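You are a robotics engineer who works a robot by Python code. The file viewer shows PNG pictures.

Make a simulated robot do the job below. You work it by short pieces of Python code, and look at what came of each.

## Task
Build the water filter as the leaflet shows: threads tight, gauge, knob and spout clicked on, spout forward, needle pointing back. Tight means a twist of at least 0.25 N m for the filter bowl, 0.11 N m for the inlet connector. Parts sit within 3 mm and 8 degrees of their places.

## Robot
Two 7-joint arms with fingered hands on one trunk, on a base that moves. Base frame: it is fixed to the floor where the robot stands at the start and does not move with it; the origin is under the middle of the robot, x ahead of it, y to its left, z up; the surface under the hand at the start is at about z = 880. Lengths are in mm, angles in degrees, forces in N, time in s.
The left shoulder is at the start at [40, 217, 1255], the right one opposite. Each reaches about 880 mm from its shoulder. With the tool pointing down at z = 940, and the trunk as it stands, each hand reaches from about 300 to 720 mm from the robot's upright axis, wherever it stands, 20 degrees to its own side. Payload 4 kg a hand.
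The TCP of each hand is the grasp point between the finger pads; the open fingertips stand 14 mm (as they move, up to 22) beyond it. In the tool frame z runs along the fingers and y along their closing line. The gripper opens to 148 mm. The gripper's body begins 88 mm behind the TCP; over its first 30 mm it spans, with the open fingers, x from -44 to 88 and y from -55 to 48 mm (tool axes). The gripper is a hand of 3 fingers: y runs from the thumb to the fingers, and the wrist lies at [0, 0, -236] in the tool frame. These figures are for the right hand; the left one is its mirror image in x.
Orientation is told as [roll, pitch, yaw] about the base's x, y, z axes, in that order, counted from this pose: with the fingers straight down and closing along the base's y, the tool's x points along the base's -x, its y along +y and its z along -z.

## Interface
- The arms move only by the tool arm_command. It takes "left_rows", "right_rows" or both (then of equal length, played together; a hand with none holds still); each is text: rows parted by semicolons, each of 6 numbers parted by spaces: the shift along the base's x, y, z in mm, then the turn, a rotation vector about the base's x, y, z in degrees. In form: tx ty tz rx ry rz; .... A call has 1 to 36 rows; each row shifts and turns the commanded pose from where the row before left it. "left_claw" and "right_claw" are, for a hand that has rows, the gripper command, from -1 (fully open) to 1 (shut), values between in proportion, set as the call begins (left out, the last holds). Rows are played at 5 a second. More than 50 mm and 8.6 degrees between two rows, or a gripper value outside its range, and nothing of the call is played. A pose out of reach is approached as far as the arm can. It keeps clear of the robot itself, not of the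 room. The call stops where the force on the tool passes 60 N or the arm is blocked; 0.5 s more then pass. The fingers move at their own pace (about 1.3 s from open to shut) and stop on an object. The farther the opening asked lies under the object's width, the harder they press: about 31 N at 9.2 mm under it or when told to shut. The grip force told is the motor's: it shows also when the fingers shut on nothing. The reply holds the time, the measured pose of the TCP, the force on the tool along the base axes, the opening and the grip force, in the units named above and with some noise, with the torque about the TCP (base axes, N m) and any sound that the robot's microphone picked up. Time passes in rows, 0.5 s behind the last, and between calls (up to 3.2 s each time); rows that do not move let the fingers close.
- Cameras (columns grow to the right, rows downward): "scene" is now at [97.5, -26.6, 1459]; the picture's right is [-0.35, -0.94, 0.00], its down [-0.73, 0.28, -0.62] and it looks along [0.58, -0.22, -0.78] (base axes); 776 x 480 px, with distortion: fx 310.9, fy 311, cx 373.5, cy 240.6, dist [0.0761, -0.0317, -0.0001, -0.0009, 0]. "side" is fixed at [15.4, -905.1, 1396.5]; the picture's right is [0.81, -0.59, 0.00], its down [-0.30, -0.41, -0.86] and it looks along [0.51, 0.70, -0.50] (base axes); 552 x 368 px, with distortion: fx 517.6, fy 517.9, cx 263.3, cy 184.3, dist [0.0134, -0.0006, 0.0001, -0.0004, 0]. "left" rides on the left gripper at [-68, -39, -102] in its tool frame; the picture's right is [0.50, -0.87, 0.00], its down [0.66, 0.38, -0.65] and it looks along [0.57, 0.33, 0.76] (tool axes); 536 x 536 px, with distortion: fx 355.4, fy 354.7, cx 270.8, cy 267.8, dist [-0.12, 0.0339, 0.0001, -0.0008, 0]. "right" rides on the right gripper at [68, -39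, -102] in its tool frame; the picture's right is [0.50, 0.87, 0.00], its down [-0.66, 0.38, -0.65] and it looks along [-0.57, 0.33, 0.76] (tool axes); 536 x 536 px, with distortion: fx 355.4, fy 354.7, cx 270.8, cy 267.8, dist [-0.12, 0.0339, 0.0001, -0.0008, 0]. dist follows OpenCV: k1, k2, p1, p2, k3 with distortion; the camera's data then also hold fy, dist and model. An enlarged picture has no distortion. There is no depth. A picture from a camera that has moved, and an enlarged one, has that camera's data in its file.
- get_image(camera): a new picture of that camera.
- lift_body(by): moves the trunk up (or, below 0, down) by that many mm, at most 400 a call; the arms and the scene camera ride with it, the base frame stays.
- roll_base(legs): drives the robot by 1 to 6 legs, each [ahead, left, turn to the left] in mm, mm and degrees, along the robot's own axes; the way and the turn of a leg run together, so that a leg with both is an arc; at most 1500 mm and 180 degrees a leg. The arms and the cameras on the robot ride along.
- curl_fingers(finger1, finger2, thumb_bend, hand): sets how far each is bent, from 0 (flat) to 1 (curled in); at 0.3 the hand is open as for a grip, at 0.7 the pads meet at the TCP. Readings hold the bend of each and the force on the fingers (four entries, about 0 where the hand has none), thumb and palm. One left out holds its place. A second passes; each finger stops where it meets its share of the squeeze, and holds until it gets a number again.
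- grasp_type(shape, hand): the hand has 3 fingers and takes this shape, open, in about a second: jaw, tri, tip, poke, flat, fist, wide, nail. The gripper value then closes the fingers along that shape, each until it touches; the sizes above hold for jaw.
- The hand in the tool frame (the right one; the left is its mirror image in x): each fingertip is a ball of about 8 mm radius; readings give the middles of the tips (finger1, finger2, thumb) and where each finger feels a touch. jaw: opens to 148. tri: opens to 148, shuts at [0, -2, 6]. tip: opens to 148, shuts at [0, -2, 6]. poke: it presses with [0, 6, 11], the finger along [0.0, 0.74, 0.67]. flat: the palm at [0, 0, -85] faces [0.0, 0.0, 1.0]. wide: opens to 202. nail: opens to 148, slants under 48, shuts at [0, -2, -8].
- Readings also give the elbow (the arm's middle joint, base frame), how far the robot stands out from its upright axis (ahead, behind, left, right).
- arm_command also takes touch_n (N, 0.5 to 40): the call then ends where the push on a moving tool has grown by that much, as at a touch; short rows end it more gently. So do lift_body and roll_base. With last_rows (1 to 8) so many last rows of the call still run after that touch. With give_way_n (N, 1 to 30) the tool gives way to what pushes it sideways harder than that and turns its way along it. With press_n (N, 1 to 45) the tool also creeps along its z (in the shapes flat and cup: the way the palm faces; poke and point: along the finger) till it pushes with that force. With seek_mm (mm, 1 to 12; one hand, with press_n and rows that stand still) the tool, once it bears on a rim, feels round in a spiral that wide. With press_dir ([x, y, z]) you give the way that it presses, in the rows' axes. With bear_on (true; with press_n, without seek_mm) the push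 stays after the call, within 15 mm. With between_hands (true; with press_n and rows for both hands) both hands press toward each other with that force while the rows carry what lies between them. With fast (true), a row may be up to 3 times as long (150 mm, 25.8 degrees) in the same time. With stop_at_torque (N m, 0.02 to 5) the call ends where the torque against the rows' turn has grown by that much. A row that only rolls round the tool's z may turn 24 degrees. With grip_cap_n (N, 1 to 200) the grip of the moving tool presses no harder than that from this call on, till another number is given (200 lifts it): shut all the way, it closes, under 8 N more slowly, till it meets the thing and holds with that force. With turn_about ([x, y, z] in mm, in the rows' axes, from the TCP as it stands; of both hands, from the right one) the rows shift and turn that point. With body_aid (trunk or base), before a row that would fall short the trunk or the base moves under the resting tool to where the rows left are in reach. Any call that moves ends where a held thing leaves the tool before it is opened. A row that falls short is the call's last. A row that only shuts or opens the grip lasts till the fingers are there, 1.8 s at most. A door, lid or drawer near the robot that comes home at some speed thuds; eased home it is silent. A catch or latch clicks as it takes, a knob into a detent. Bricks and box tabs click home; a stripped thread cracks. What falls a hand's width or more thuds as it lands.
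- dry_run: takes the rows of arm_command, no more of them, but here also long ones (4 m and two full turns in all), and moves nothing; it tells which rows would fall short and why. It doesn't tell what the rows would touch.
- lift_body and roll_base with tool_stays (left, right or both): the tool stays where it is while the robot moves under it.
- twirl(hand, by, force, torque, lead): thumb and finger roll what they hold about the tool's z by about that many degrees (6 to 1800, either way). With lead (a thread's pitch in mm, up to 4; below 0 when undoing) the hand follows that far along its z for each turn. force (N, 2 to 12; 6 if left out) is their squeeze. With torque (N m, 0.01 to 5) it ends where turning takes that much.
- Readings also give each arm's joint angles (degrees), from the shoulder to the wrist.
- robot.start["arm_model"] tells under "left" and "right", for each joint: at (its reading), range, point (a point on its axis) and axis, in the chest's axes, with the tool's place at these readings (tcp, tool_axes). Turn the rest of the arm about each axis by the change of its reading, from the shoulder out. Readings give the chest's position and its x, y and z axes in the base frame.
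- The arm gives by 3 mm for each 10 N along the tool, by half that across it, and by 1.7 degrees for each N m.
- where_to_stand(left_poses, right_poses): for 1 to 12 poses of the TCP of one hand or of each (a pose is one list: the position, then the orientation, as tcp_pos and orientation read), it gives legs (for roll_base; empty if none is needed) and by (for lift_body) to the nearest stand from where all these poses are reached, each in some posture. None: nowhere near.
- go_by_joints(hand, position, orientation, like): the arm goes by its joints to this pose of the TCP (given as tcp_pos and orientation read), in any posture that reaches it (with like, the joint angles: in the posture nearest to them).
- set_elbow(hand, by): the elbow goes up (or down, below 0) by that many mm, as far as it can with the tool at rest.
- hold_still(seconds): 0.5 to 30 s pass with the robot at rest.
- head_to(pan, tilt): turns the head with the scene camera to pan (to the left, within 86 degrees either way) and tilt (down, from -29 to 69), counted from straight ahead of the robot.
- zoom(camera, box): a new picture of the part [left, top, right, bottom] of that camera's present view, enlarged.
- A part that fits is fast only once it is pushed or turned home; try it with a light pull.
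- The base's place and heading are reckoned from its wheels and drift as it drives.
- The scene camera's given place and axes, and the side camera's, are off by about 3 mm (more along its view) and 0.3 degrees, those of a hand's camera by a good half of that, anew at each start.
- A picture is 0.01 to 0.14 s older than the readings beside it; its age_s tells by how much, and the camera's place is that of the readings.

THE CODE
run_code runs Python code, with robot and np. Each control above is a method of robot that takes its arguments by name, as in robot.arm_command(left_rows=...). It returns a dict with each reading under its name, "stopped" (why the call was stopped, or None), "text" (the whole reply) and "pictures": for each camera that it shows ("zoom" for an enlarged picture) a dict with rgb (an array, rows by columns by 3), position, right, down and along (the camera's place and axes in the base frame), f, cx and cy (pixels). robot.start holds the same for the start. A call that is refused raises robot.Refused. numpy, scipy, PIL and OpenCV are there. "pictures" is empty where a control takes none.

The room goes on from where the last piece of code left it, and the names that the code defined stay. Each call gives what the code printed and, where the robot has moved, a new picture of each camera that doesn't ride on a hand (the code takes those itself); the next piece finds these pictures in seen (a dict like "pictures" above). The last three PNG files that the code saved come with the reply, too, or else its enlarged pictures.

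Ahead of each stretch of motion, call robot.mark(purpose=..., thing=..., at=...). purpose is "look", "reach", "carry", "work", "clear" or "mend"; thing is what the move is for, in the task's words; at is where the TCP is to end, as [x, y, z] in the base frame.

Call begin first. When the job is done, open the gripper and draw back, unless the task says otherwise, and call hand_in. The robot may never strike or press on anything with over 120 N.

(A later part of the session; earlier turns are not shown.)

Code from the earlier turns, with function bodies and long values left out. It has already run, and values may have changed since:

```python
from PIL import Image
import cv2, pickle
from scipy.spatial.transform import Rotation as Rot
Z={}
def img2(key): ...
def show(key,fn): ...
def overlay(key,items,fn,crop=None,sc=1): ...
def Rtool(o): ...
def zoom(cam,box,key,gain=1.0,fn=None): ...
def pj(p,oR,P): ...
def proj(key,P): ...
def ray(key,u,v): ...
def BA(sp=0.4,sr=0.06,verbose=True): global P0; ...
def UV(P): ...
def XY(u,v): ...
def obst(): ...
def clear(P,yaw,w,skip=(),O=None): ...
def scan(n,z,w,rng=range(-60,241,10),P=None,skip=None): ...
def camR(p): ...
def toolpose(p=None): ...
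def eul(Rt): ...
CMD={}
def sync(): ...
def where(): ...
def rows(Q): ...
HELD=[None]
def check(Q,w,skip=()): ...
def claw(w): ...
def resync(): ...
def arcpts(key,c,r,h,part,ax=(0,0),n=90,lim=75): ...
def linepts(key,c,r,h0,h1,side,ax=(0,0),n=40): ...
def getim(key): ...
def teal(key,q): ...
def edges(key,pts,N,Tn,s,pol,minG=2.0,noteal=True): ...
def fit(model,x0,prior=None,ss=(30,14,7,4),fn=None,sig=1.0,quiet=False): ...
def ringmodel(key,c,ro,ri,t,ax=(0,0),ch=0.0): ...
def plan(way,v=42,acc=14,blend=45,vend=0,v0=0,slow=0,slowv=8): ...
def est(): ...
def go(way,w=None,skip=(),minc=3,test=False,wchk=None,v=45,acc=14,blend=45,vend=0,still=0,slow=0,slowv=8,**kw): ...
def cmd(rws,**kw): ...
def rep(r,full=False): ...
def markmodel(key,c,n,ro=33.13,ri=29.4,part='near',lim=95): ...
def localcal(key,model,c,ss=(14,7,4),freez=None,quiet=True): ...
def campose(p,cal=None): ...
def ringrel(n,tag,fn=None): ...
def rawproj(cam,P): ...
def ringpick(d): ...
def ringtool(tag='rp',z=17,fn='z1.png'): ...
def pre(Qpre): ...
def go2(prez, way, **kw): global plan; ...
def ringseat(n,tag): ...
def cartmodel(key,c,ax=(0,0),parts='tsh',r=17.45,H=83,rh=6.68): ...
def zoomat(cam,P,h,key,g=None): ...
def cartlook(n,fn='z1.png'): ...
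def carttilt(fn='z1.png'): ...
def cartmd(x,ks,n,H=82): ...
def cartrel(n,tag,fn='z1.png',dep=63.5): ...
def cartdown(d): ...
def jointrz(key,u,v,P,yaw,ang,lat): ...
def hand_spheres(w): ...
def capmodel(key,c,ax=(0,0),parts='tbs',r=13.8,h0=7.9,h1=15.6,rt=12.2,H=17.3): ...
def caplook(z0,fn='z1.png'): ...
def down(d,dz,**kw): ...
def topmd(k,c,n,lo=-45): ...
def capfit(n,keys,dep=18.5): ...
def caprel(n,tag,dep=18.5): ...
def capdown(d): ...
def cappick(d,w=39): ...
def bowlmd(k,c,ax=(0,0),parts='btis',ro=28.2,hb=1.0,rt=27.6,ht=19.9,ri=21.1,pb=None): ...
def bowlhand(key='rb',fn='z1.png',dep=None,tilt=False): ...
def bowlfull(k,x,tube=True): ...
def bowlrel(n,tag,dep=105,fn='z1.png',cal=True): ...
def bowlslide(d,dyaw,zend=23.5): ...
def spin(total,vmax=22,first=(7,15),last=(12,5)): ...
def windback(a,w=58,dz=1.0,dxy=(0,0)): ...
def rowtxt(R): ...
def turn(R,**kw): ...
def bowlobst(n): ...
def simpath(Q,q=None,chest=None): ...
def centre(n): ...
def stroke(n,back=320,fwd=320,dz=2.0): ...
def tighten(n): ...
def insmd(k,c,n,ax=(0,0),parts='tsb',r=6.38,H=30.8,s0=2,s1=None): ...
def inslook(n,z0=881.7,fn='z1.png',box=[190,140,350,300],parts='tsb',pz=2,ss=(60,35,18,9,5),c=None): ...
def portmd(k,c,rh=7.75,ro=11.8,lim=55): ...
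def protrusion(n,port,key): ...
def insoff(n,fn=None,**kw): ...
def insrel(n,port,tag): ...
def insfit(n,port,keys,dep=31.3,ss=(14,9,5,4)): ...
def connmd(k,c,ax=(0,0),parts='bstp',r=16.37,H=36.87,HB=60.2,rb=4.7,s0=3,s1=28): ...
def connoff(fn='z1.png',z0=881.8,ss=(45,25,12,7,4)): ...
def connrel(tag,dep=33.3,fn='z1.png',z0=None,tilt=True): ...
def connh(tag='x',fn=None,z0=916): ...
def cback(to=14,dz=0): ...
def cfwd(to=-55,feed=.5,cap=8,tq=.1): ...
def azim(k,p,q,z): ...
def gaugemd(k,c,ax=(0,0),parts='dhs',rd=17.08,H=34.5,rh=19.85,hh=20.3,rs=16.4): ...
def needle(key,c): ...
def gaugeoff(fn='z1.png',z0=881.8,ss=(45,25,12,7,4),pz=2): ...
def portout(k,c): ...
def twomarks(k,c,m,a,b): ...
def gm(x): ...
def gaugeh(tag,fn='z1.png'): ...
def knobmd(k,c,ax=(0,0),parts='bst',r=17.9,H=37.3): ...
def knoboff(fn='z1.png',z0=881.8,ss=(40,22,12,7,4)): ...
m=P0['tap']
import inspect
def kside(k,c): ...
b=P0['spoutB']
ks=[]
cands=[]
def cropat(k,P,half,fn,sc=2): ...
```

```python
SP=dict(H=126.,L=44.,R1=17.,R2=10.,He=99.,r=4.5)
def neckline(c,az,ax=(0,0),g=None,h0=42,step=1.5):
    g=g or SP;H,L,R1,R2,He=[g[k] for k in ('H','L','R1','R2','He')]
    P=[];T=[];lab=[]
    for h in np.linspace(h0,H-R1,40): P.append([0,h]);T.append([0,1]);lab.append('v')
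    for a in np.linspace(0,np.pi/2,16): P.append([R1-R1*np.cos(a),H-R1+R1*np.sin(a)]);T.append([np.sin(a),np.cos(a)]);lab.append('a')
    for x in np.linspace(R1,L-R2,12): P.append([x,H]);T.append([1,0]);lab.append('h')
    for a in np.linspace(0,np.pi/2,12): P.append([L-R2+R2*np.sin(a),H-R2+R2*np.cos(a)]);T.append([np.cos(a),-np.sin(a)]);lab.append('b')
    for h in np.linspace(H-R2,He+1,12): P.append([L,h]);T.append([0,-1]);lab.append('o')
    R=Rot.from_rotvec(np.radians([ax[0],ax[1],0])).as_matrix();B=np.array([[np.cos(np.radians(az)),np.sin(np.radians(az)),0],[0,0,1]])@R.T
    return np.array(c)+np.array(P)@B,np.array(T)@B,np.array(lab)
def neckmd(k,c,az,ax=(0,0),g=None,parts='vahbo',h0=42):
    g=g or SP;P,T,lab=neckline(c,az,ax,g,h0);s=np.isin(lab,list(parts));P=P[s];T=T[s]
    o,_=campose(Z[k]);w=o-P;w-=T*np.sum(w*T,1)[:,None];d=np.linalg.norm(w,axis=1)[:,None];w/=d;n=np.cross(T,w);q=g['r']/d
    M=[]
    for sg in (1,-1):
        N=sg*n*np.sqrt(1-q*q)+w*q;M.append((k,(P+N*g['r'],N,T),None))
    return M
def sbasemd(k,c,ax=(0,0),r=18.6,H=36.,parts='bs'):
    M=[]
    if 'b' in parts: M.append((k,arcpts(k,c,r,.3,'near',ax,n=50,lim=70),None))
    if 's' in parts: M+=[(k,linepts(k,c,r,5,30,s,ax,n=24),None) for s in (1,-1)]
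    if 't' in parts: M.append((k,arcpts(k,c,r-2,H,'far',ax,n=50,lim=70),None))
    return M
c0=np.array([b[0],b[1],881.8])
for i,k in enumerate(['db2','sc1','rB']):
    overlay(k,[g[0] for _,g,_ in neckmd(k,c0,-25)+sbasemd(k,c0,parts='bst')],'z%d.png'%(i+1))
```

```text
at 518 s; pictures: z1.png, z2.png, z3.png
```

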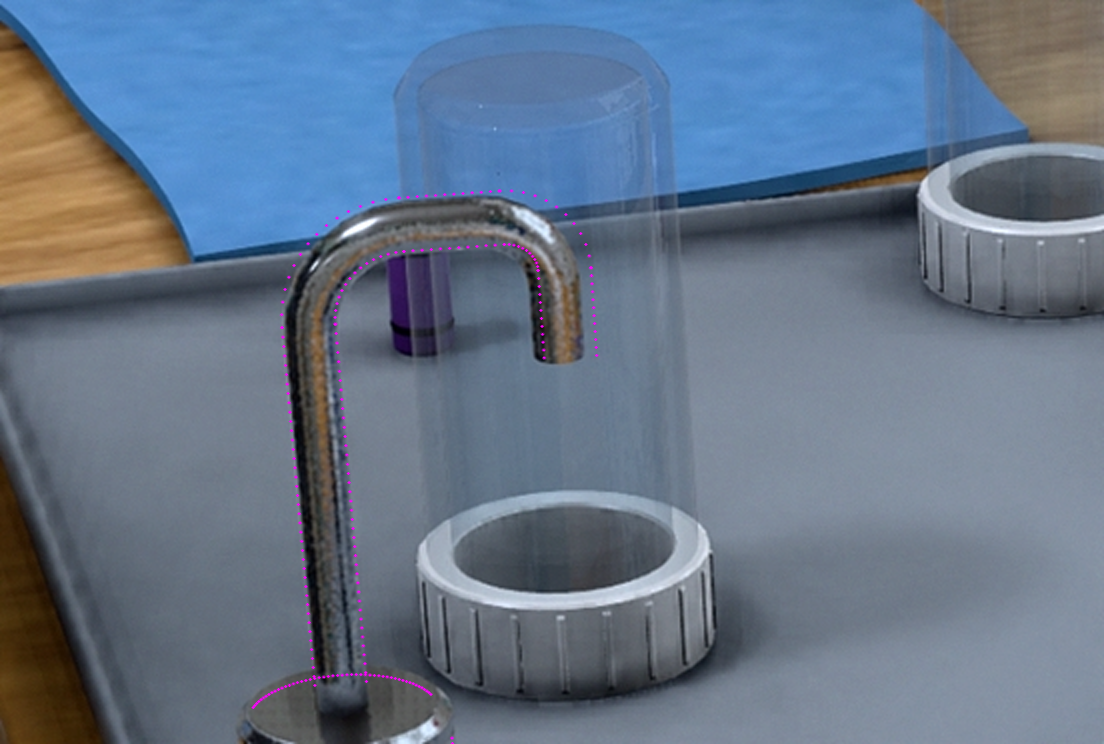

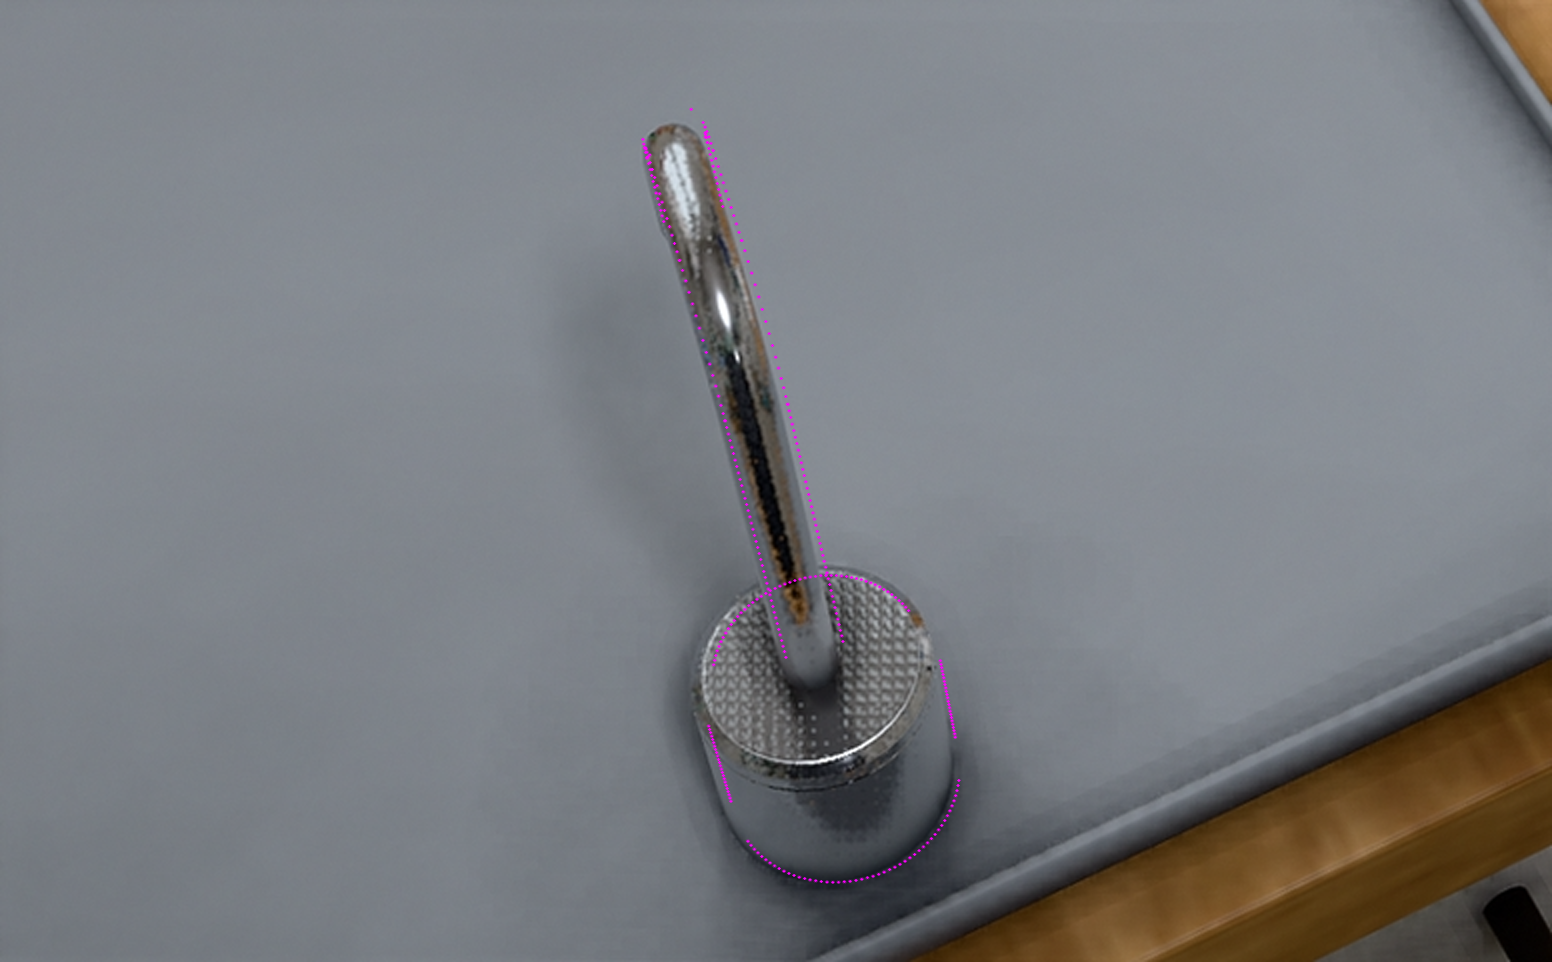

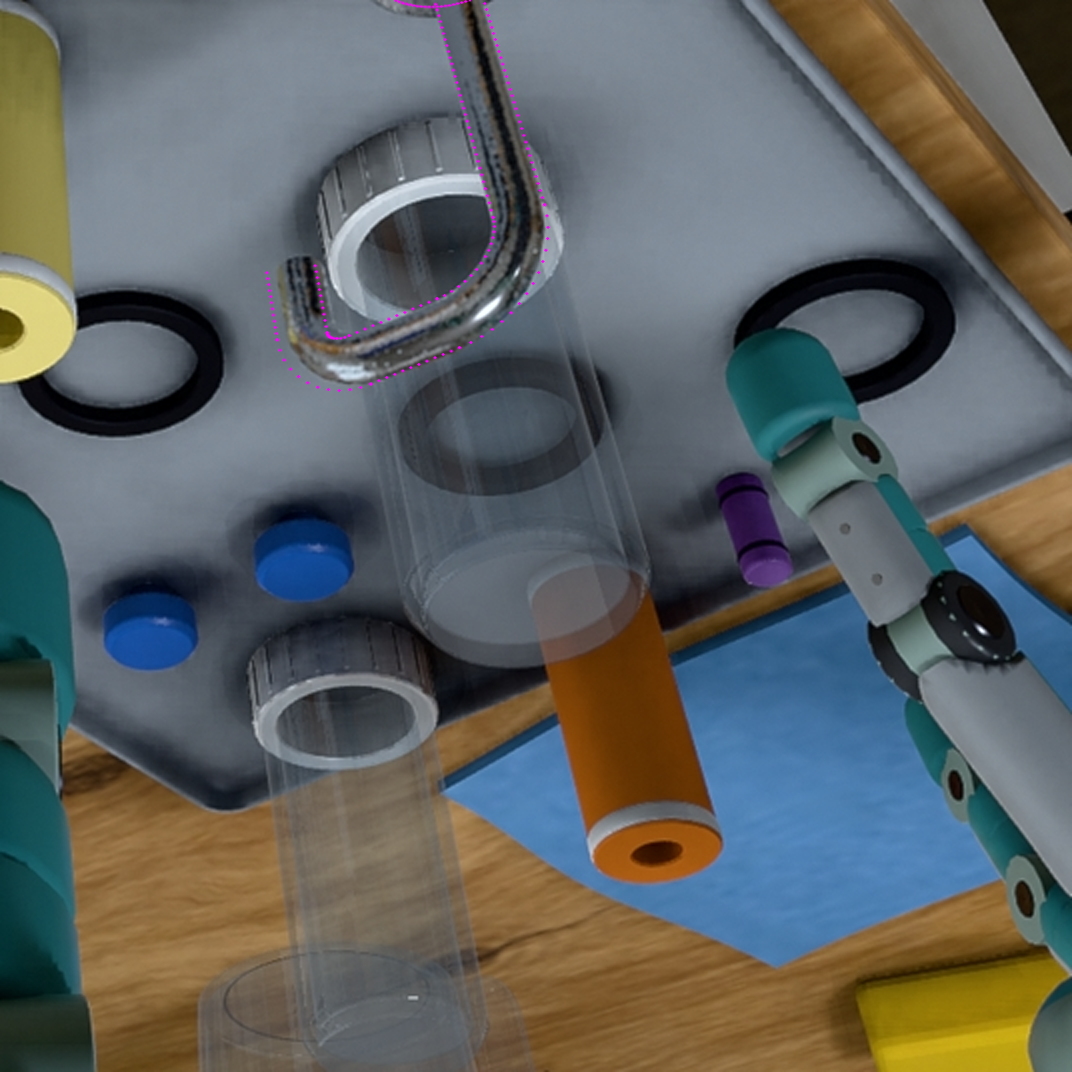

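```python
def gg(x): return dict(H=x[0],L=x[1],R1=x[2],R2=x[3],He=99.,r=x[4])
def md(x):
    g=gg(x);az=x[5]
    return neckmd('db2',c0+[x[6]*.81,-x[6]*.59,0],az,g=g)+neckmd('sc1',c0+[x[7]*.5,x[7]*.86,0],az,g=g,parts='vah')+neckmd('rB',c0+[x[8],x[9],0],az,g=g)
x=fit(md,[125.3,41.8,17,11,4.25,-24,0,1,0,0],prior=[1e3]*6+[3]*4,ss=(8,5,4),fn='z1.png')
SP.update(gg(x));AZ0=x[5];print(SP,AZ0)
HELD[0]=None
# clearance between hand and spout, for grip height and width
def selfclear(dep,rel,w):
    # spout bottom dep below TCP; outlet azimuth rel to yaw
    P,T,lab=neckline([0,0,-dep],rel);S=hand_spheres(w);C=S[:,:3]@Rtool([0,0,0]).T
    s=(lab!='v');d=np.linalg.norm(C[:,None]-P[None,s],axis=2)-S[:,3:4]-SP['r'];return round(d.min(),1)
for dep in (52,56,60,65,70):
    print(dep,[(rel,selfclear(dep,rel,8.5)) for rel in (180,190,200,210,220,230,240)])
for z in (967,975,990):
    scan('spoutP',z,8.5,range(-80,-20,5),skip=('spoutP','grnI'))
    scan('spoutP',z,24,range(-80,-20,5),skip=('spoutP','grnI'))
    scan('spoutP',z,44,range(-80,-20,5),skip=('spoutP','grnI'))
```

```text
fit [125.39  41.86  18.33  11.06   4.29 -25.56   0.22   0.96   0.89   0.46] n [76, 90, 68, 66, 74, 82] med 0.68
{'H': np.float64(125.38727519245762), 'L': np.float64(41.85750926656812), 'R1': np.float64(18.333783904678665), 'R2': np.float64(11.055698344834232), 'He': 99.0, 'r': np.float64(4.289314402249065)} -25.555054741390187
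52 [(180, np.float64(5.5)), (190, np.float64(7.8)), (200, np.float64(7.8)), (210, np.float64(7.3)), (220, np.float64(7.8)), (230, np.float64(7.8)), (240, np.float64(5.9))]
56 [(180, np.float64(5.8)), (190, np.float64(11.7)), (200, np.float64(11.8)), (210, np.float64(11.3)), (220, np.float64(11.8)), (230, np.float64(11.8)), (240, np.float64(6.4))]
60 [(180, np.float64(5.8)), (190, np.float64(11.6)), (200, np.float64(15.7)), (210, np.float64(15.3)), (220, np.float64(15.7)), (230, np.float64(12.5)), (240, np.float64(6.6))]
65 [(180, np.float64(6.2)), (190, np.float64(12.2)), (200, np.float64(17.2)), (210, np.float64(20.3)), (220, np.float64(18.4)), (230, np.float64(13.3)), (240, np.float64(7.3))]
70 [(180, np.float64(6.3)), (190, np.float64(12.2)), (200, np.float64(17.3)), (210, np.float64(20.3)), (220, np.float64(19.1)), (230, np.float64(13.4)), (240, np.float64(7.0))]
spoutP -80:31Oct -75:31Oct -70:31Oct -65:27Oct -60:23Oct -55:20Oct -50:16Oct -45:13Oct -40:10Oct -35:8Oct -30:6Oct -25:4Oct
spoutP -80:31Oct -75:31Oct -70:30Oct -65:26Oct -60:22Oct -55:18Oct -50:14Oct -45:10Oct -40:6Oct -35:4Oct -30:1Oct -25:-0Oct
spoutP -80:27knI -75:27knI -70:28knI -65:26Oct -60:21Oct -55:16Oct -50:11Oct -45:6Oct -40:2Oct -35:-2Oct -30:-5Oct -25:-7Oct
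spoutP -80:34Oct -75:34Oct -70:31Oct -65:27Oct -60:23Oct -55:20Oct -50:16Oct -45:13Oct -40:10Oct -35:8Oct -30:6Oct -25:4Oct
spoutP -80:34Oct -75:34Oct -70:30Oct -65:26Oct -60:22Oct -55:18Oct -50:14Oct -45:10Oct -40:6Oct -35:4Oct -30:1Oct -25:-0Oct
spoutP -80:33knI -75:33knI -70:30Oct -65:26Oct -60:21Oct -55:16Oct -50:11Oct -45:6Oct -40:2Oct -35:-2Oct -30:-5Oct -25:-7Oct
spoutP -80:34Oct -75:34Oct -70:31Oct -65:27Oct -60:23Oct -55:20Oct -50:16Oct -45:13Oct -40:10Oct -35:8Oct -30:6Oct -25:4Oct
spoutP -80:34Oct -75:34Oct -70:30Oct -65:26Oct -60:22Oct -55:18Oct -50:14Oct -45:10Oct -40:6Oct -35:4Oct -30:1Oct -25:-0Oct
spoutP -80:35Oct -75:35Oct -70:30Oct -65:26Oct -60:21Oct -55:16Oct -50:11Oct -45:6Oct -40:2Oct -35:-2Oct -30:-5Oct -25:-7Oct
at 518 s; pictures: z1.png, z1_1.png, z1_2.png
```

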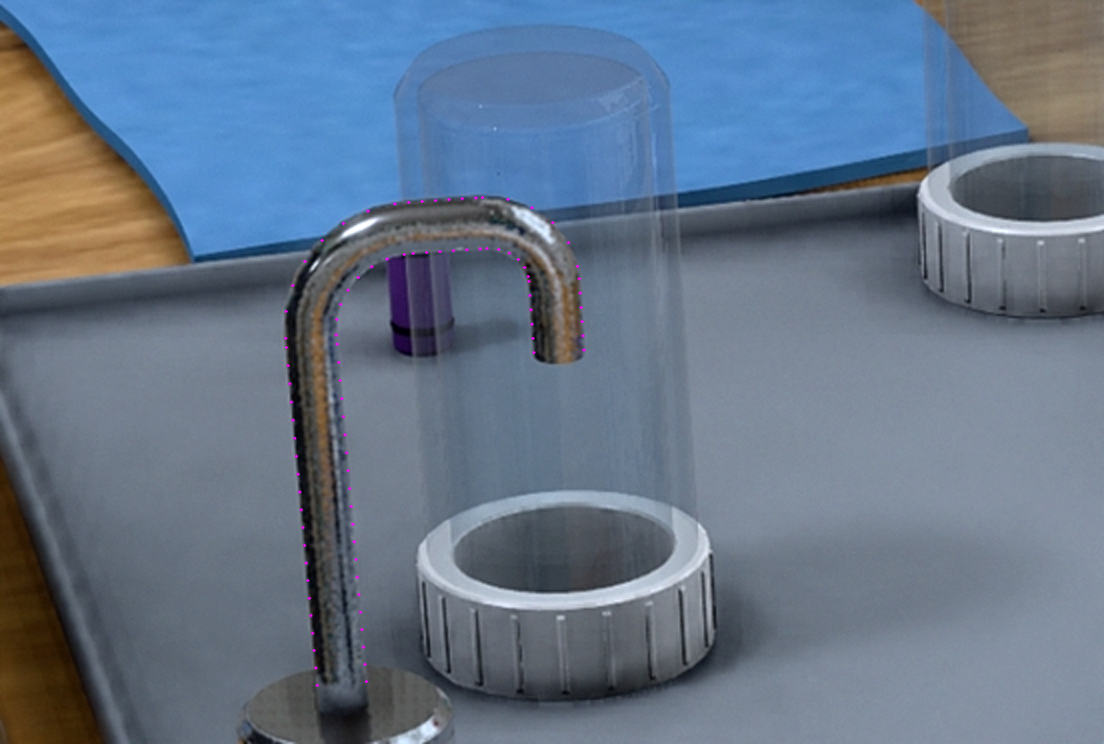

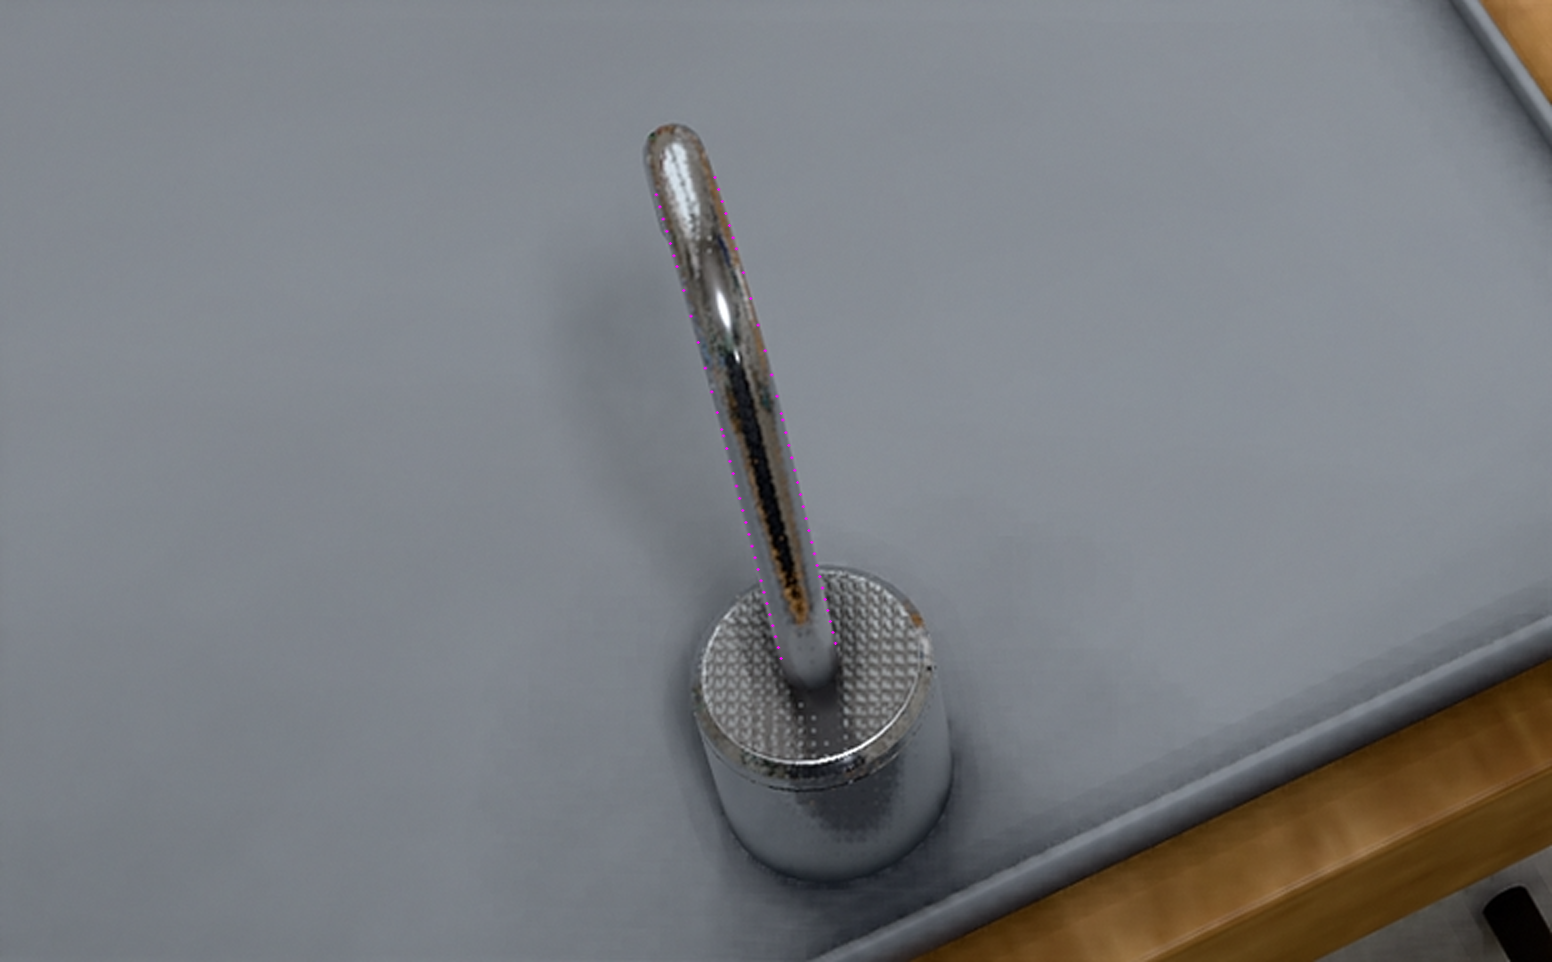

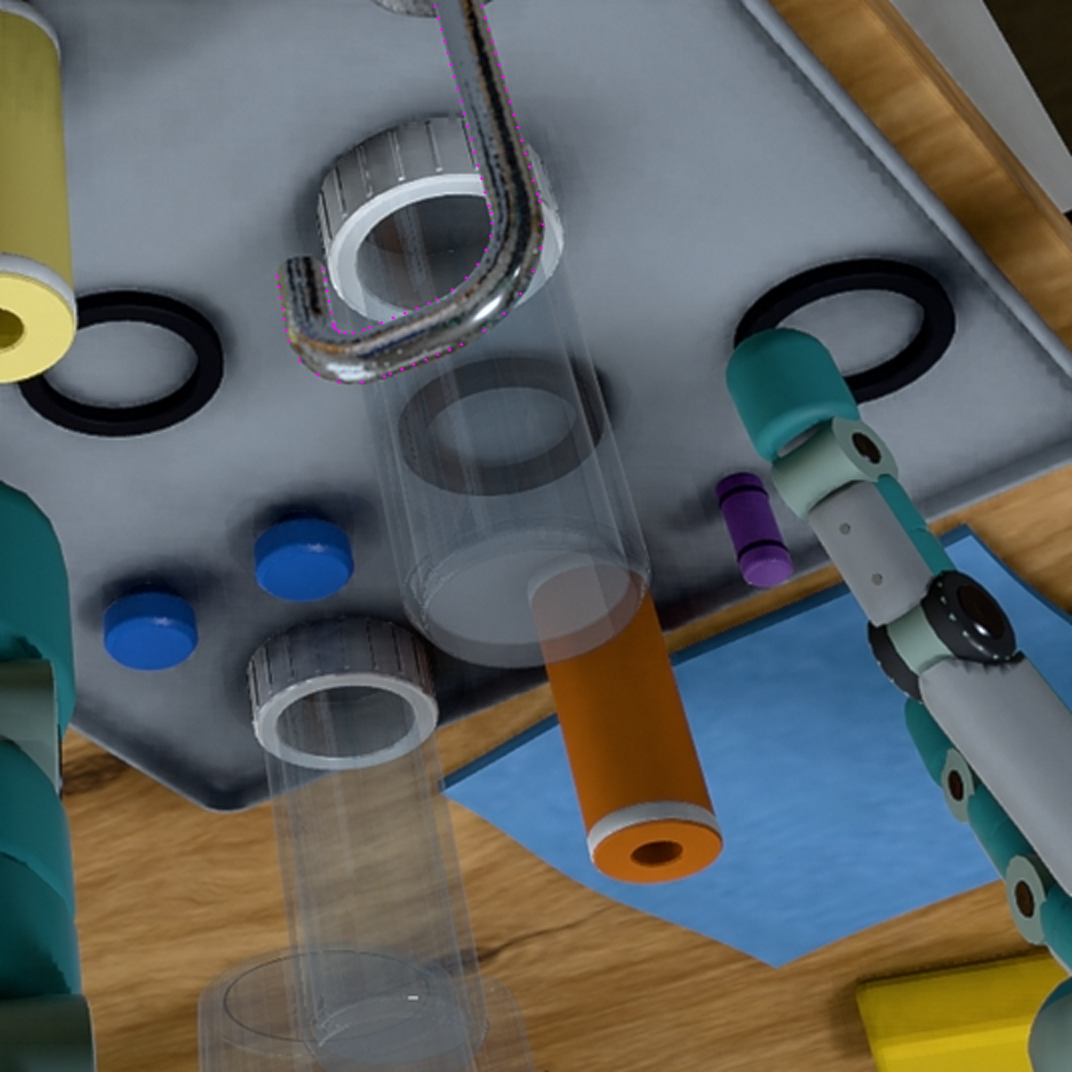

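```python
HELD[0]=None
bS=b[:2]+np.array([.6,.5])
yawP=AZ0-220+360
P=CMD['p']
way=[[P[0],P[1],985,-49],[325,-420,1040,-38],[405,-230,1062],[bS[0],bS[1],1062,yawP-12],[bS[0],bS[1],1025,yawP],[bS[0],bS[1],952,yawP]]
kw=dict(blend=[(15,20),(40,60),80,(50,25),5],skip=('tap','purI','knobI'))
Q=go2([0],way,w=48,test=True,**kw)
simpath(Q)
print(check(Q[-10:],48,()),check(Q[:8],48,('tap','purI','knobI')), check(Q[3:],48,()))
```

```text
rows 29 clear (6.8, 'Kcart', array([ 336., -451.,  996.,  -46.])) every row is in reach
[ 340. -463.  943.  -49.] [  56.  105.  -79.   87. -103.   81.   97.] [ 105. -349. 1276.]
[ 340. -463.  952.  -49.] [  55.  106.  -78.   87. -103.   83.   96.] [ 102. -349. 1279.]
[ 340. -462.  975.  -49.] [  55.  107.  -74.   88. -105.   87.   94.] [  97. -347. 1286.]
[ 334. -446. 1007.  -45.] [  54.  110.  -69.   93. -106.   91.   91.] [  82. -341. 1301.]
[ 331. -419. 1031.  -37.] [  53.  113.  -65.  100. -106.   94.   87.] [  69. -336. 1314.]
[ 337. -395. 1041.  -30.] [  53.  114.  -62.  105. -107.   96.   84.] [  68. -334. 1319.]
[ 346. -371. 1046.  -22.] [  52.  113.  -60.  109. -108.   97.   81.] [  71. -335. 1320.]
[ 355. -348. 1048.  -15.] [  51.  112.  -57.  113. -109.   98.   78.] [  78. -337. 1318.]
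[ 365. -325. 1051.   -7.] [  50.  111.  -53.  116. -110.  100.   75.] [  88. -340. 1315.]
[ 375. -302. 1054.    0.] [  48.  108.  -50.  119. -111.  102.   72.] [  99. -343. 1310.]
[ 384. -278. 1056.    8.] [  47.  106.  -46.  122. -113.  105.   69.] [ 114. -346. 1303.]
[ 393. -255. 1058.   16.] [  45.  102.  -41.  125. -115.  109.   66.] [ 131. -350. 1292.]
[ 401. -231. 1060.   23.] [  43.   98.  -36.  127. -118.  114.   61.] [ 151. -353. 1275.]
[ 409. -207. 1061.   31.] [  43.   92.  -31.  129. -123.  122.   56.] [ 177. -355. 1250.]
[ 416. -183. 1062.   38.] [  47.   85.  -30.  131. -130.  132.   49.] [ 207. -352. 1222.]
[ 423. -158. 1062.   46.] [  53.   80.  -34.  133. -134.  139.   42.] [ 237. -345. 1204.]
[ 429. -134. 1062.   53.] [  58.   75.  -38.  134. -137.  144.   38.] [ 267. -336. 1194.]
[ 435. -109. 1062.   61.] [  63.   70.  -42.  135. -139.  146.   34.] [ 295. -325. 1189.]
[ 442.  -85. 1062.   68.] [  67.   65.  -46.  136. -140.  148.   31.] [ 323. -312. 1186.]
[ 448.  -60. 1062.   76.] [  70.   61.  -49.  136. -140.  148.   28.] [ 350. -296. 1185.]
[ 454.  -36. 1062.   83.] [  72.   56.  -52.  136. -140.  149.   25.] [ 376. -279. 1185.]
[ 460.  -11. 1062.   91.] [  74.   52.  -55.  135. -140.  148.   22.] [ 399. -260. 1185.]
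[ 465.   10. 1059.   99.] [  76.   48.  -58.  135. -140.  147.   18.] [ 417. -243. 1185.]
[ 469.   25. 1049.  106.] [  76.   46.  -60.  134. -141.  145.   14.] [ 427. -231. 1182.]
[ 469.   26. 1028.  113.] [  73.   46.  -62.  135. -141.  141.    8.] [ 423. -233. 1171.]
[469.  26. 995. 114.] [  69.   47.  -64.  135. -145.  137.    8.] [ 415. -235. 1150.]
[469.  26. 971. 114.] [  66.   47.  -65.  135. -147.  134.    9.] [ 408. -237. 1135.]
[469.  26. 957. 114.] [  64.   47.  -66.  134. -149.  133.    9.] [ 404. -237. 1126.]
[469.  26. 952. 114.] [  63.   47.  -66.  134. -149.  132.    9.] [ 403. -237. 1123.]
(11.2, 'spoutB', array([ 469.,   26., 1017.,  114.])) (6.8, 'Kcart', array([ 336., -451.,  996.,  -46.])) (6.8, 'Kcart', array([ 336., -451.,  996.,  -46.]))
at 518 s; pictures: scene, side
```

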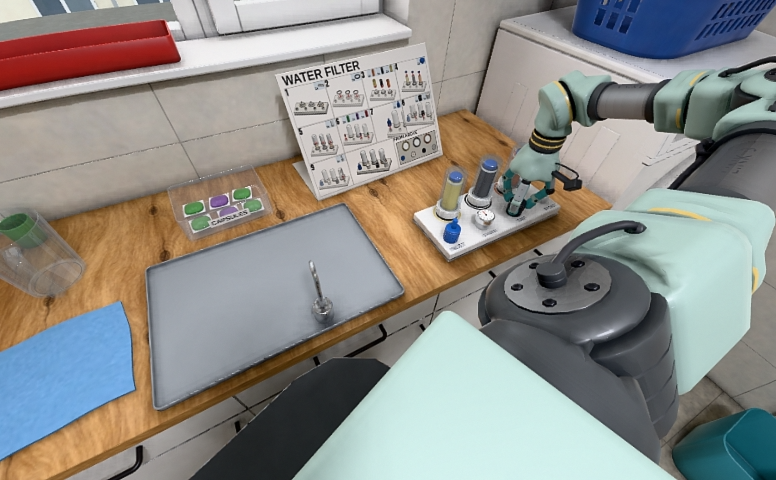

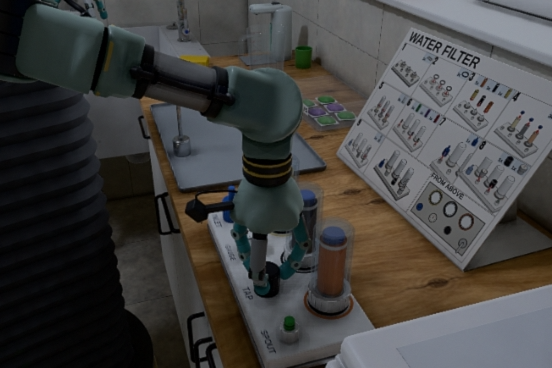

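```python
way=[[P[0],P[1],978,-49],[312,-432,1035,-42],[405,-230,1066],[bS[0],bS[1],1072,yawP-5],[bS[0],bS[1],1036,yawP]]
kw=dict(blend=[(12,20),(35,60),80,(50,25)],skip=('tap','purI','knobI'))
Q=go2([0],way,w=48,test=True,**kw)
print(check(Q[2:],48,()))
if check(Q,48,kw['skip'])[0]>10:
    robot.mark(purpose='reach',thing='spout',at=[float(bS[0]),float(bS[1]),940])
    r=go2([0],way,w=48,**kw)
    zoom('right',[118,60,418,360],'sr1',1.1)
    zoomat('scene',m+[0,0,0],45,'kc5')
    zoomat('side',m+[0,0,0],40,'ks5')
```

```text
rows 27 clear (11.6, 'Kcart', array([ 335., -457.,  987.,  -48.])) every row is in reach
(4.8, 'knobI', array([ 340., -462.,  960.,  -49.]))
rows 27 clear (11.6, 'Kcart', array([ 335., -457.,  987.,  -48.])) every row is in reach
stop: None | clock=524.4 tcp_pos=[469.3, 29.6, 1037.8] force=[-1.2, -0.4, -0.9] torque=[0.0, 0.03, 0.03] gripper_width=48.7 grip_force=0.0 joint angles=[78.9, 47.6, -65.8, 136.3, -134.5, 134.7, 13.8] finger forces=[0.0, 0.0, 0.1, 0.0, 0.0, 0.0]
   est [ 469.19   28.42 1037.15] aim [ 469.49   26.17 1036.    114.44] [ -0.64  -0.07 114.25]
at 524 s; pictures: scene, side, 1215_zoom.png, 1217_zoom.png, 1219_zoom.png
```

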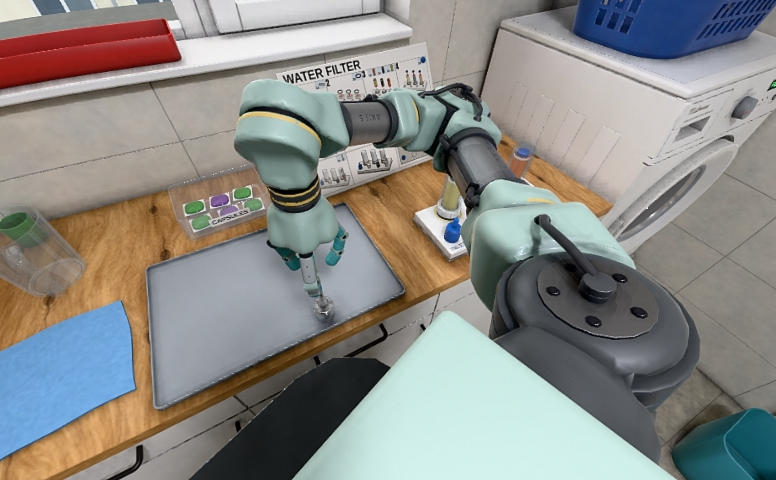

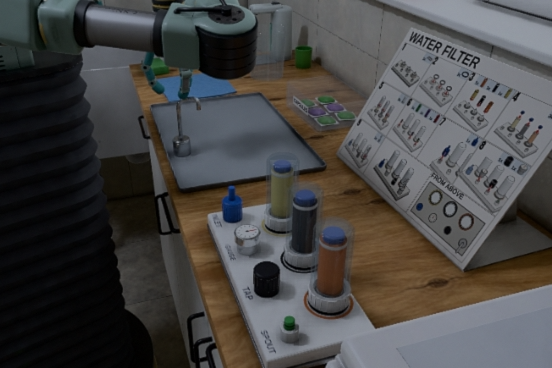

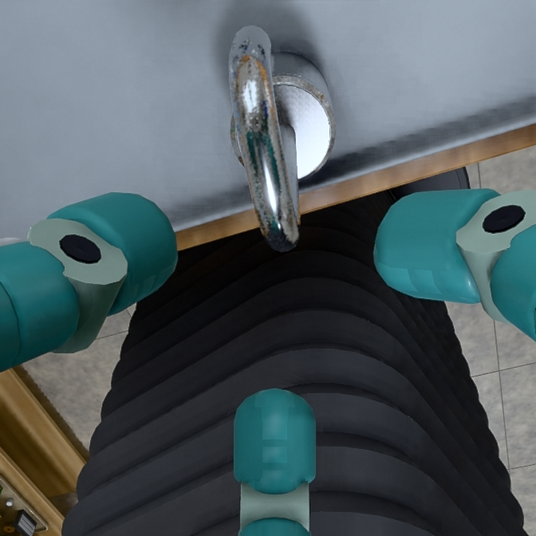

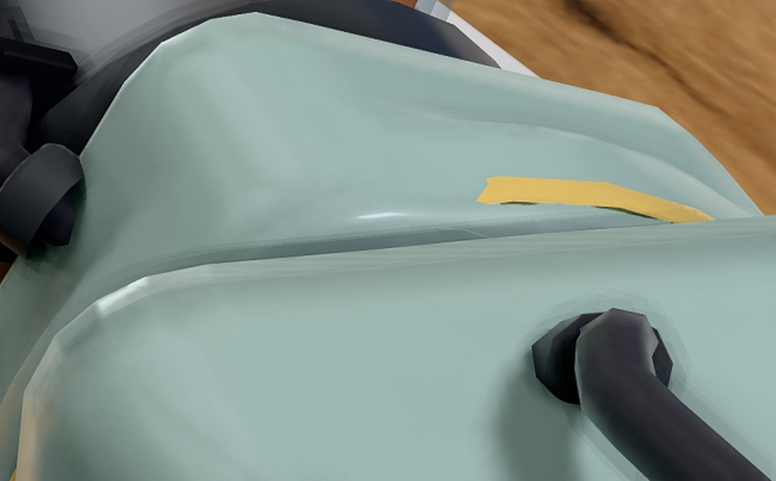

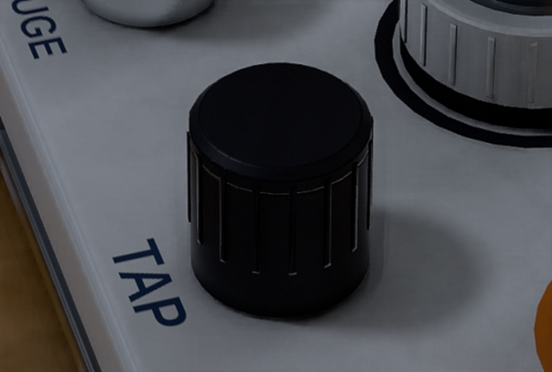

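```python
zoom('right',[190,50,350,210],'sr1b',1.1)
zoomat('side',b+[15,-7,35],65,'ss2')
c1=np.array([bS[0],bS[1],881.8])
def md(x):
    c=[x[0],x[1],881.8]
    return neckmd('sr1b',c,x[2],parts='ahbo')[:2]+[('sr1b',arcpts('sr1b',c,18.6,34,(40,150),n=40),None),('sr1b',arcpts('sr1b',c,18.6,.3,(10,70),n=30),None)]
overlay('sr1b',[g[0] for _,g,_ in neckmd('sr1b',c1,AZ0)]+[arcpts('sr1b',c1,18.6,h,'all',n=40)[0] for h in (0,34)],'z1.png')
overlay('ss2',[g[0] for _,g,_ in neckmd('ss2',c1,AZ0)+sbasemd('ss2',c1,parts='bst')],'z2.png')
```

```text
at 524 s; pictures: z1.png, z2.png
```

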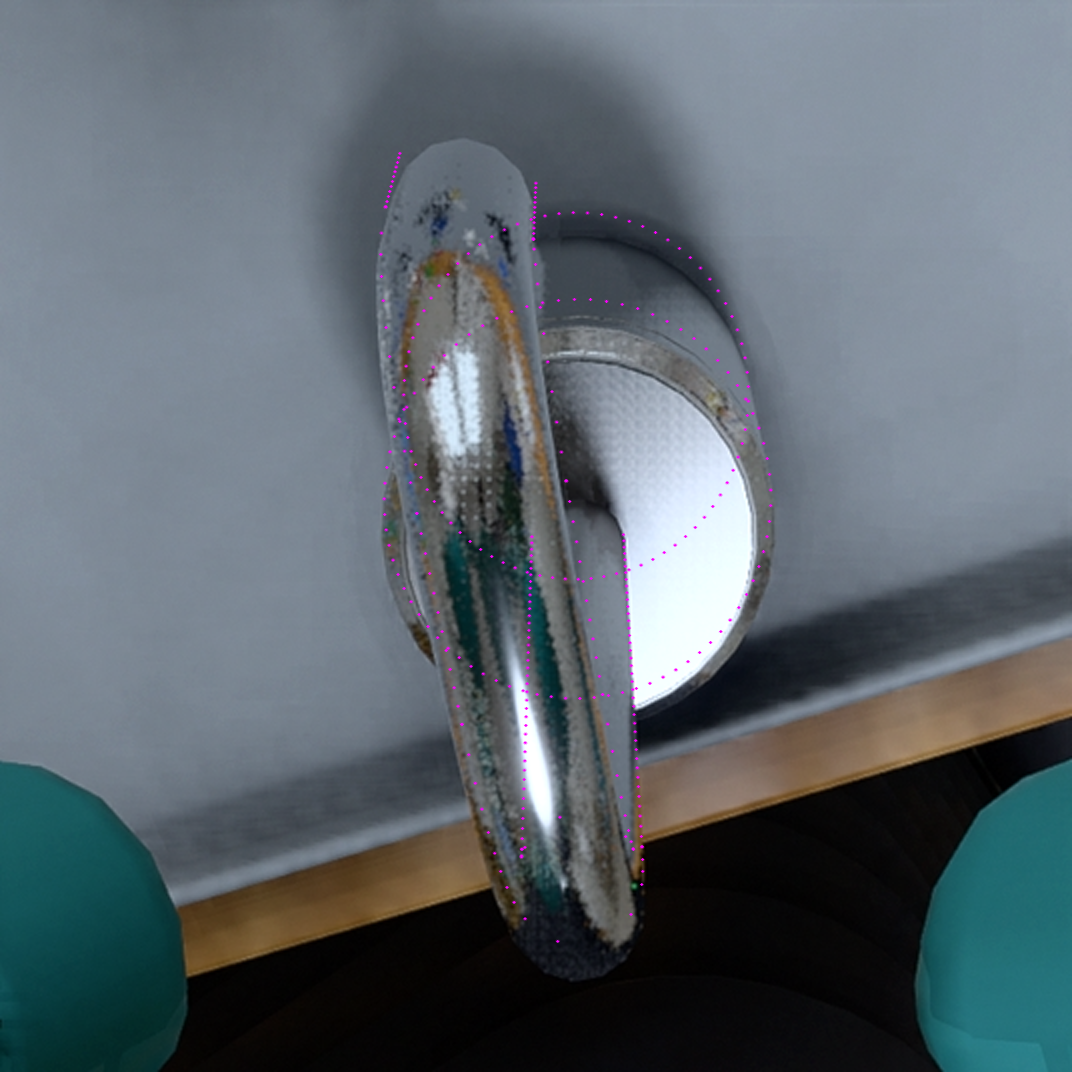

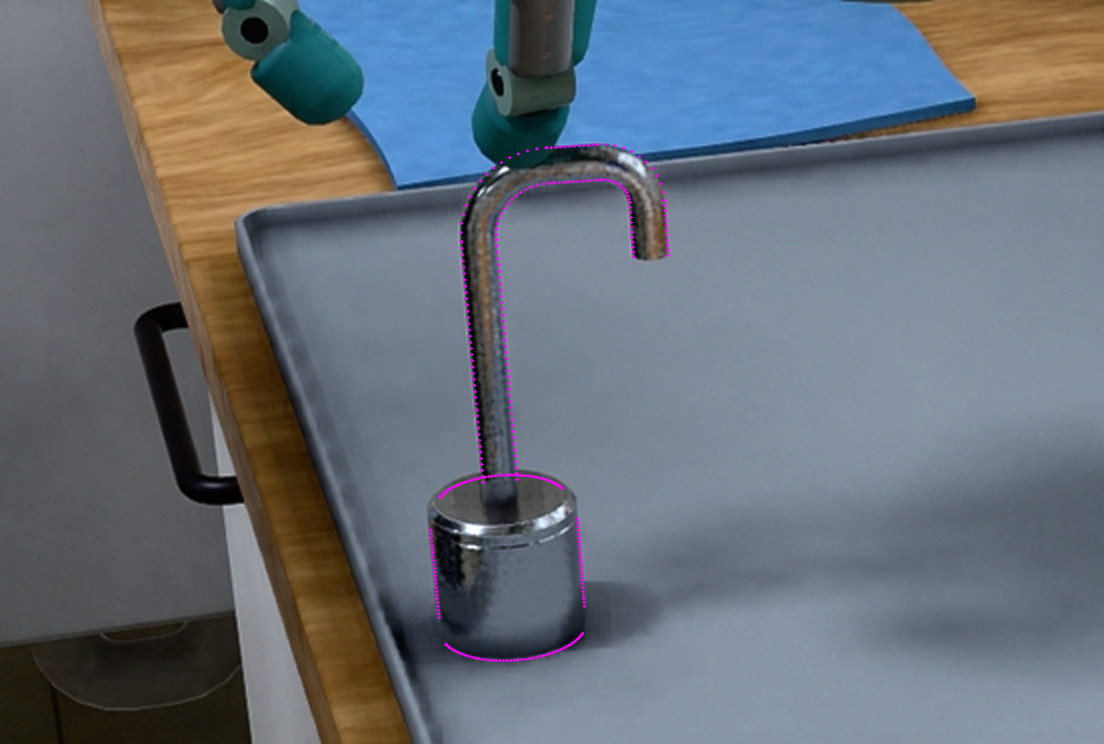

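```python
robot.mark(purpose='reach',thing='spout',at=[469.2,26.4,941])
r=go([[469.2,26.4,1015,yawP],[469.2,26.4,952,yawP]],blend=8,v=30,acc=12)
zoom('right',[158,60,378,280],'sr2',1.1)
zoomat('side',b+[15,-7,35],65,'ss3')
overlay('sr2',[g[0] for _,g,_ in neckmd('sr2',c1,AZ0)]+[arcpts('sr2',c1,18.2,h,'all',n=40)[0] for h in (0,35.5)],'z1.png')
show('ss3','z2.png')
```

```text
rows 6 clear (11.8, 'spoutB', array([469.,  26., 986., 114.])) every row is in reach
stop: None | clock=526.7 tcp_pos=[471.0, 24.7, 950.6] force=[0.6, -0.6, -0.7] torque=[-0.04, 0.0, -0.02] gripper_width=48.7 grip_force=0.1 joint angles=[66.3, 49.8, -72.6, 135.5, -145.2, 123.9, 15.3] finger forces=[0.0, 0.0, 0.0, 0.0, 0.1, 0.0]
   est [470.61  24.94 951.15] aim [469.2   26.4  952.   114.44] [ -0.57  -0.03 114.32]
at 527 s; pictures: scene, side, z1.png, z2.png
```

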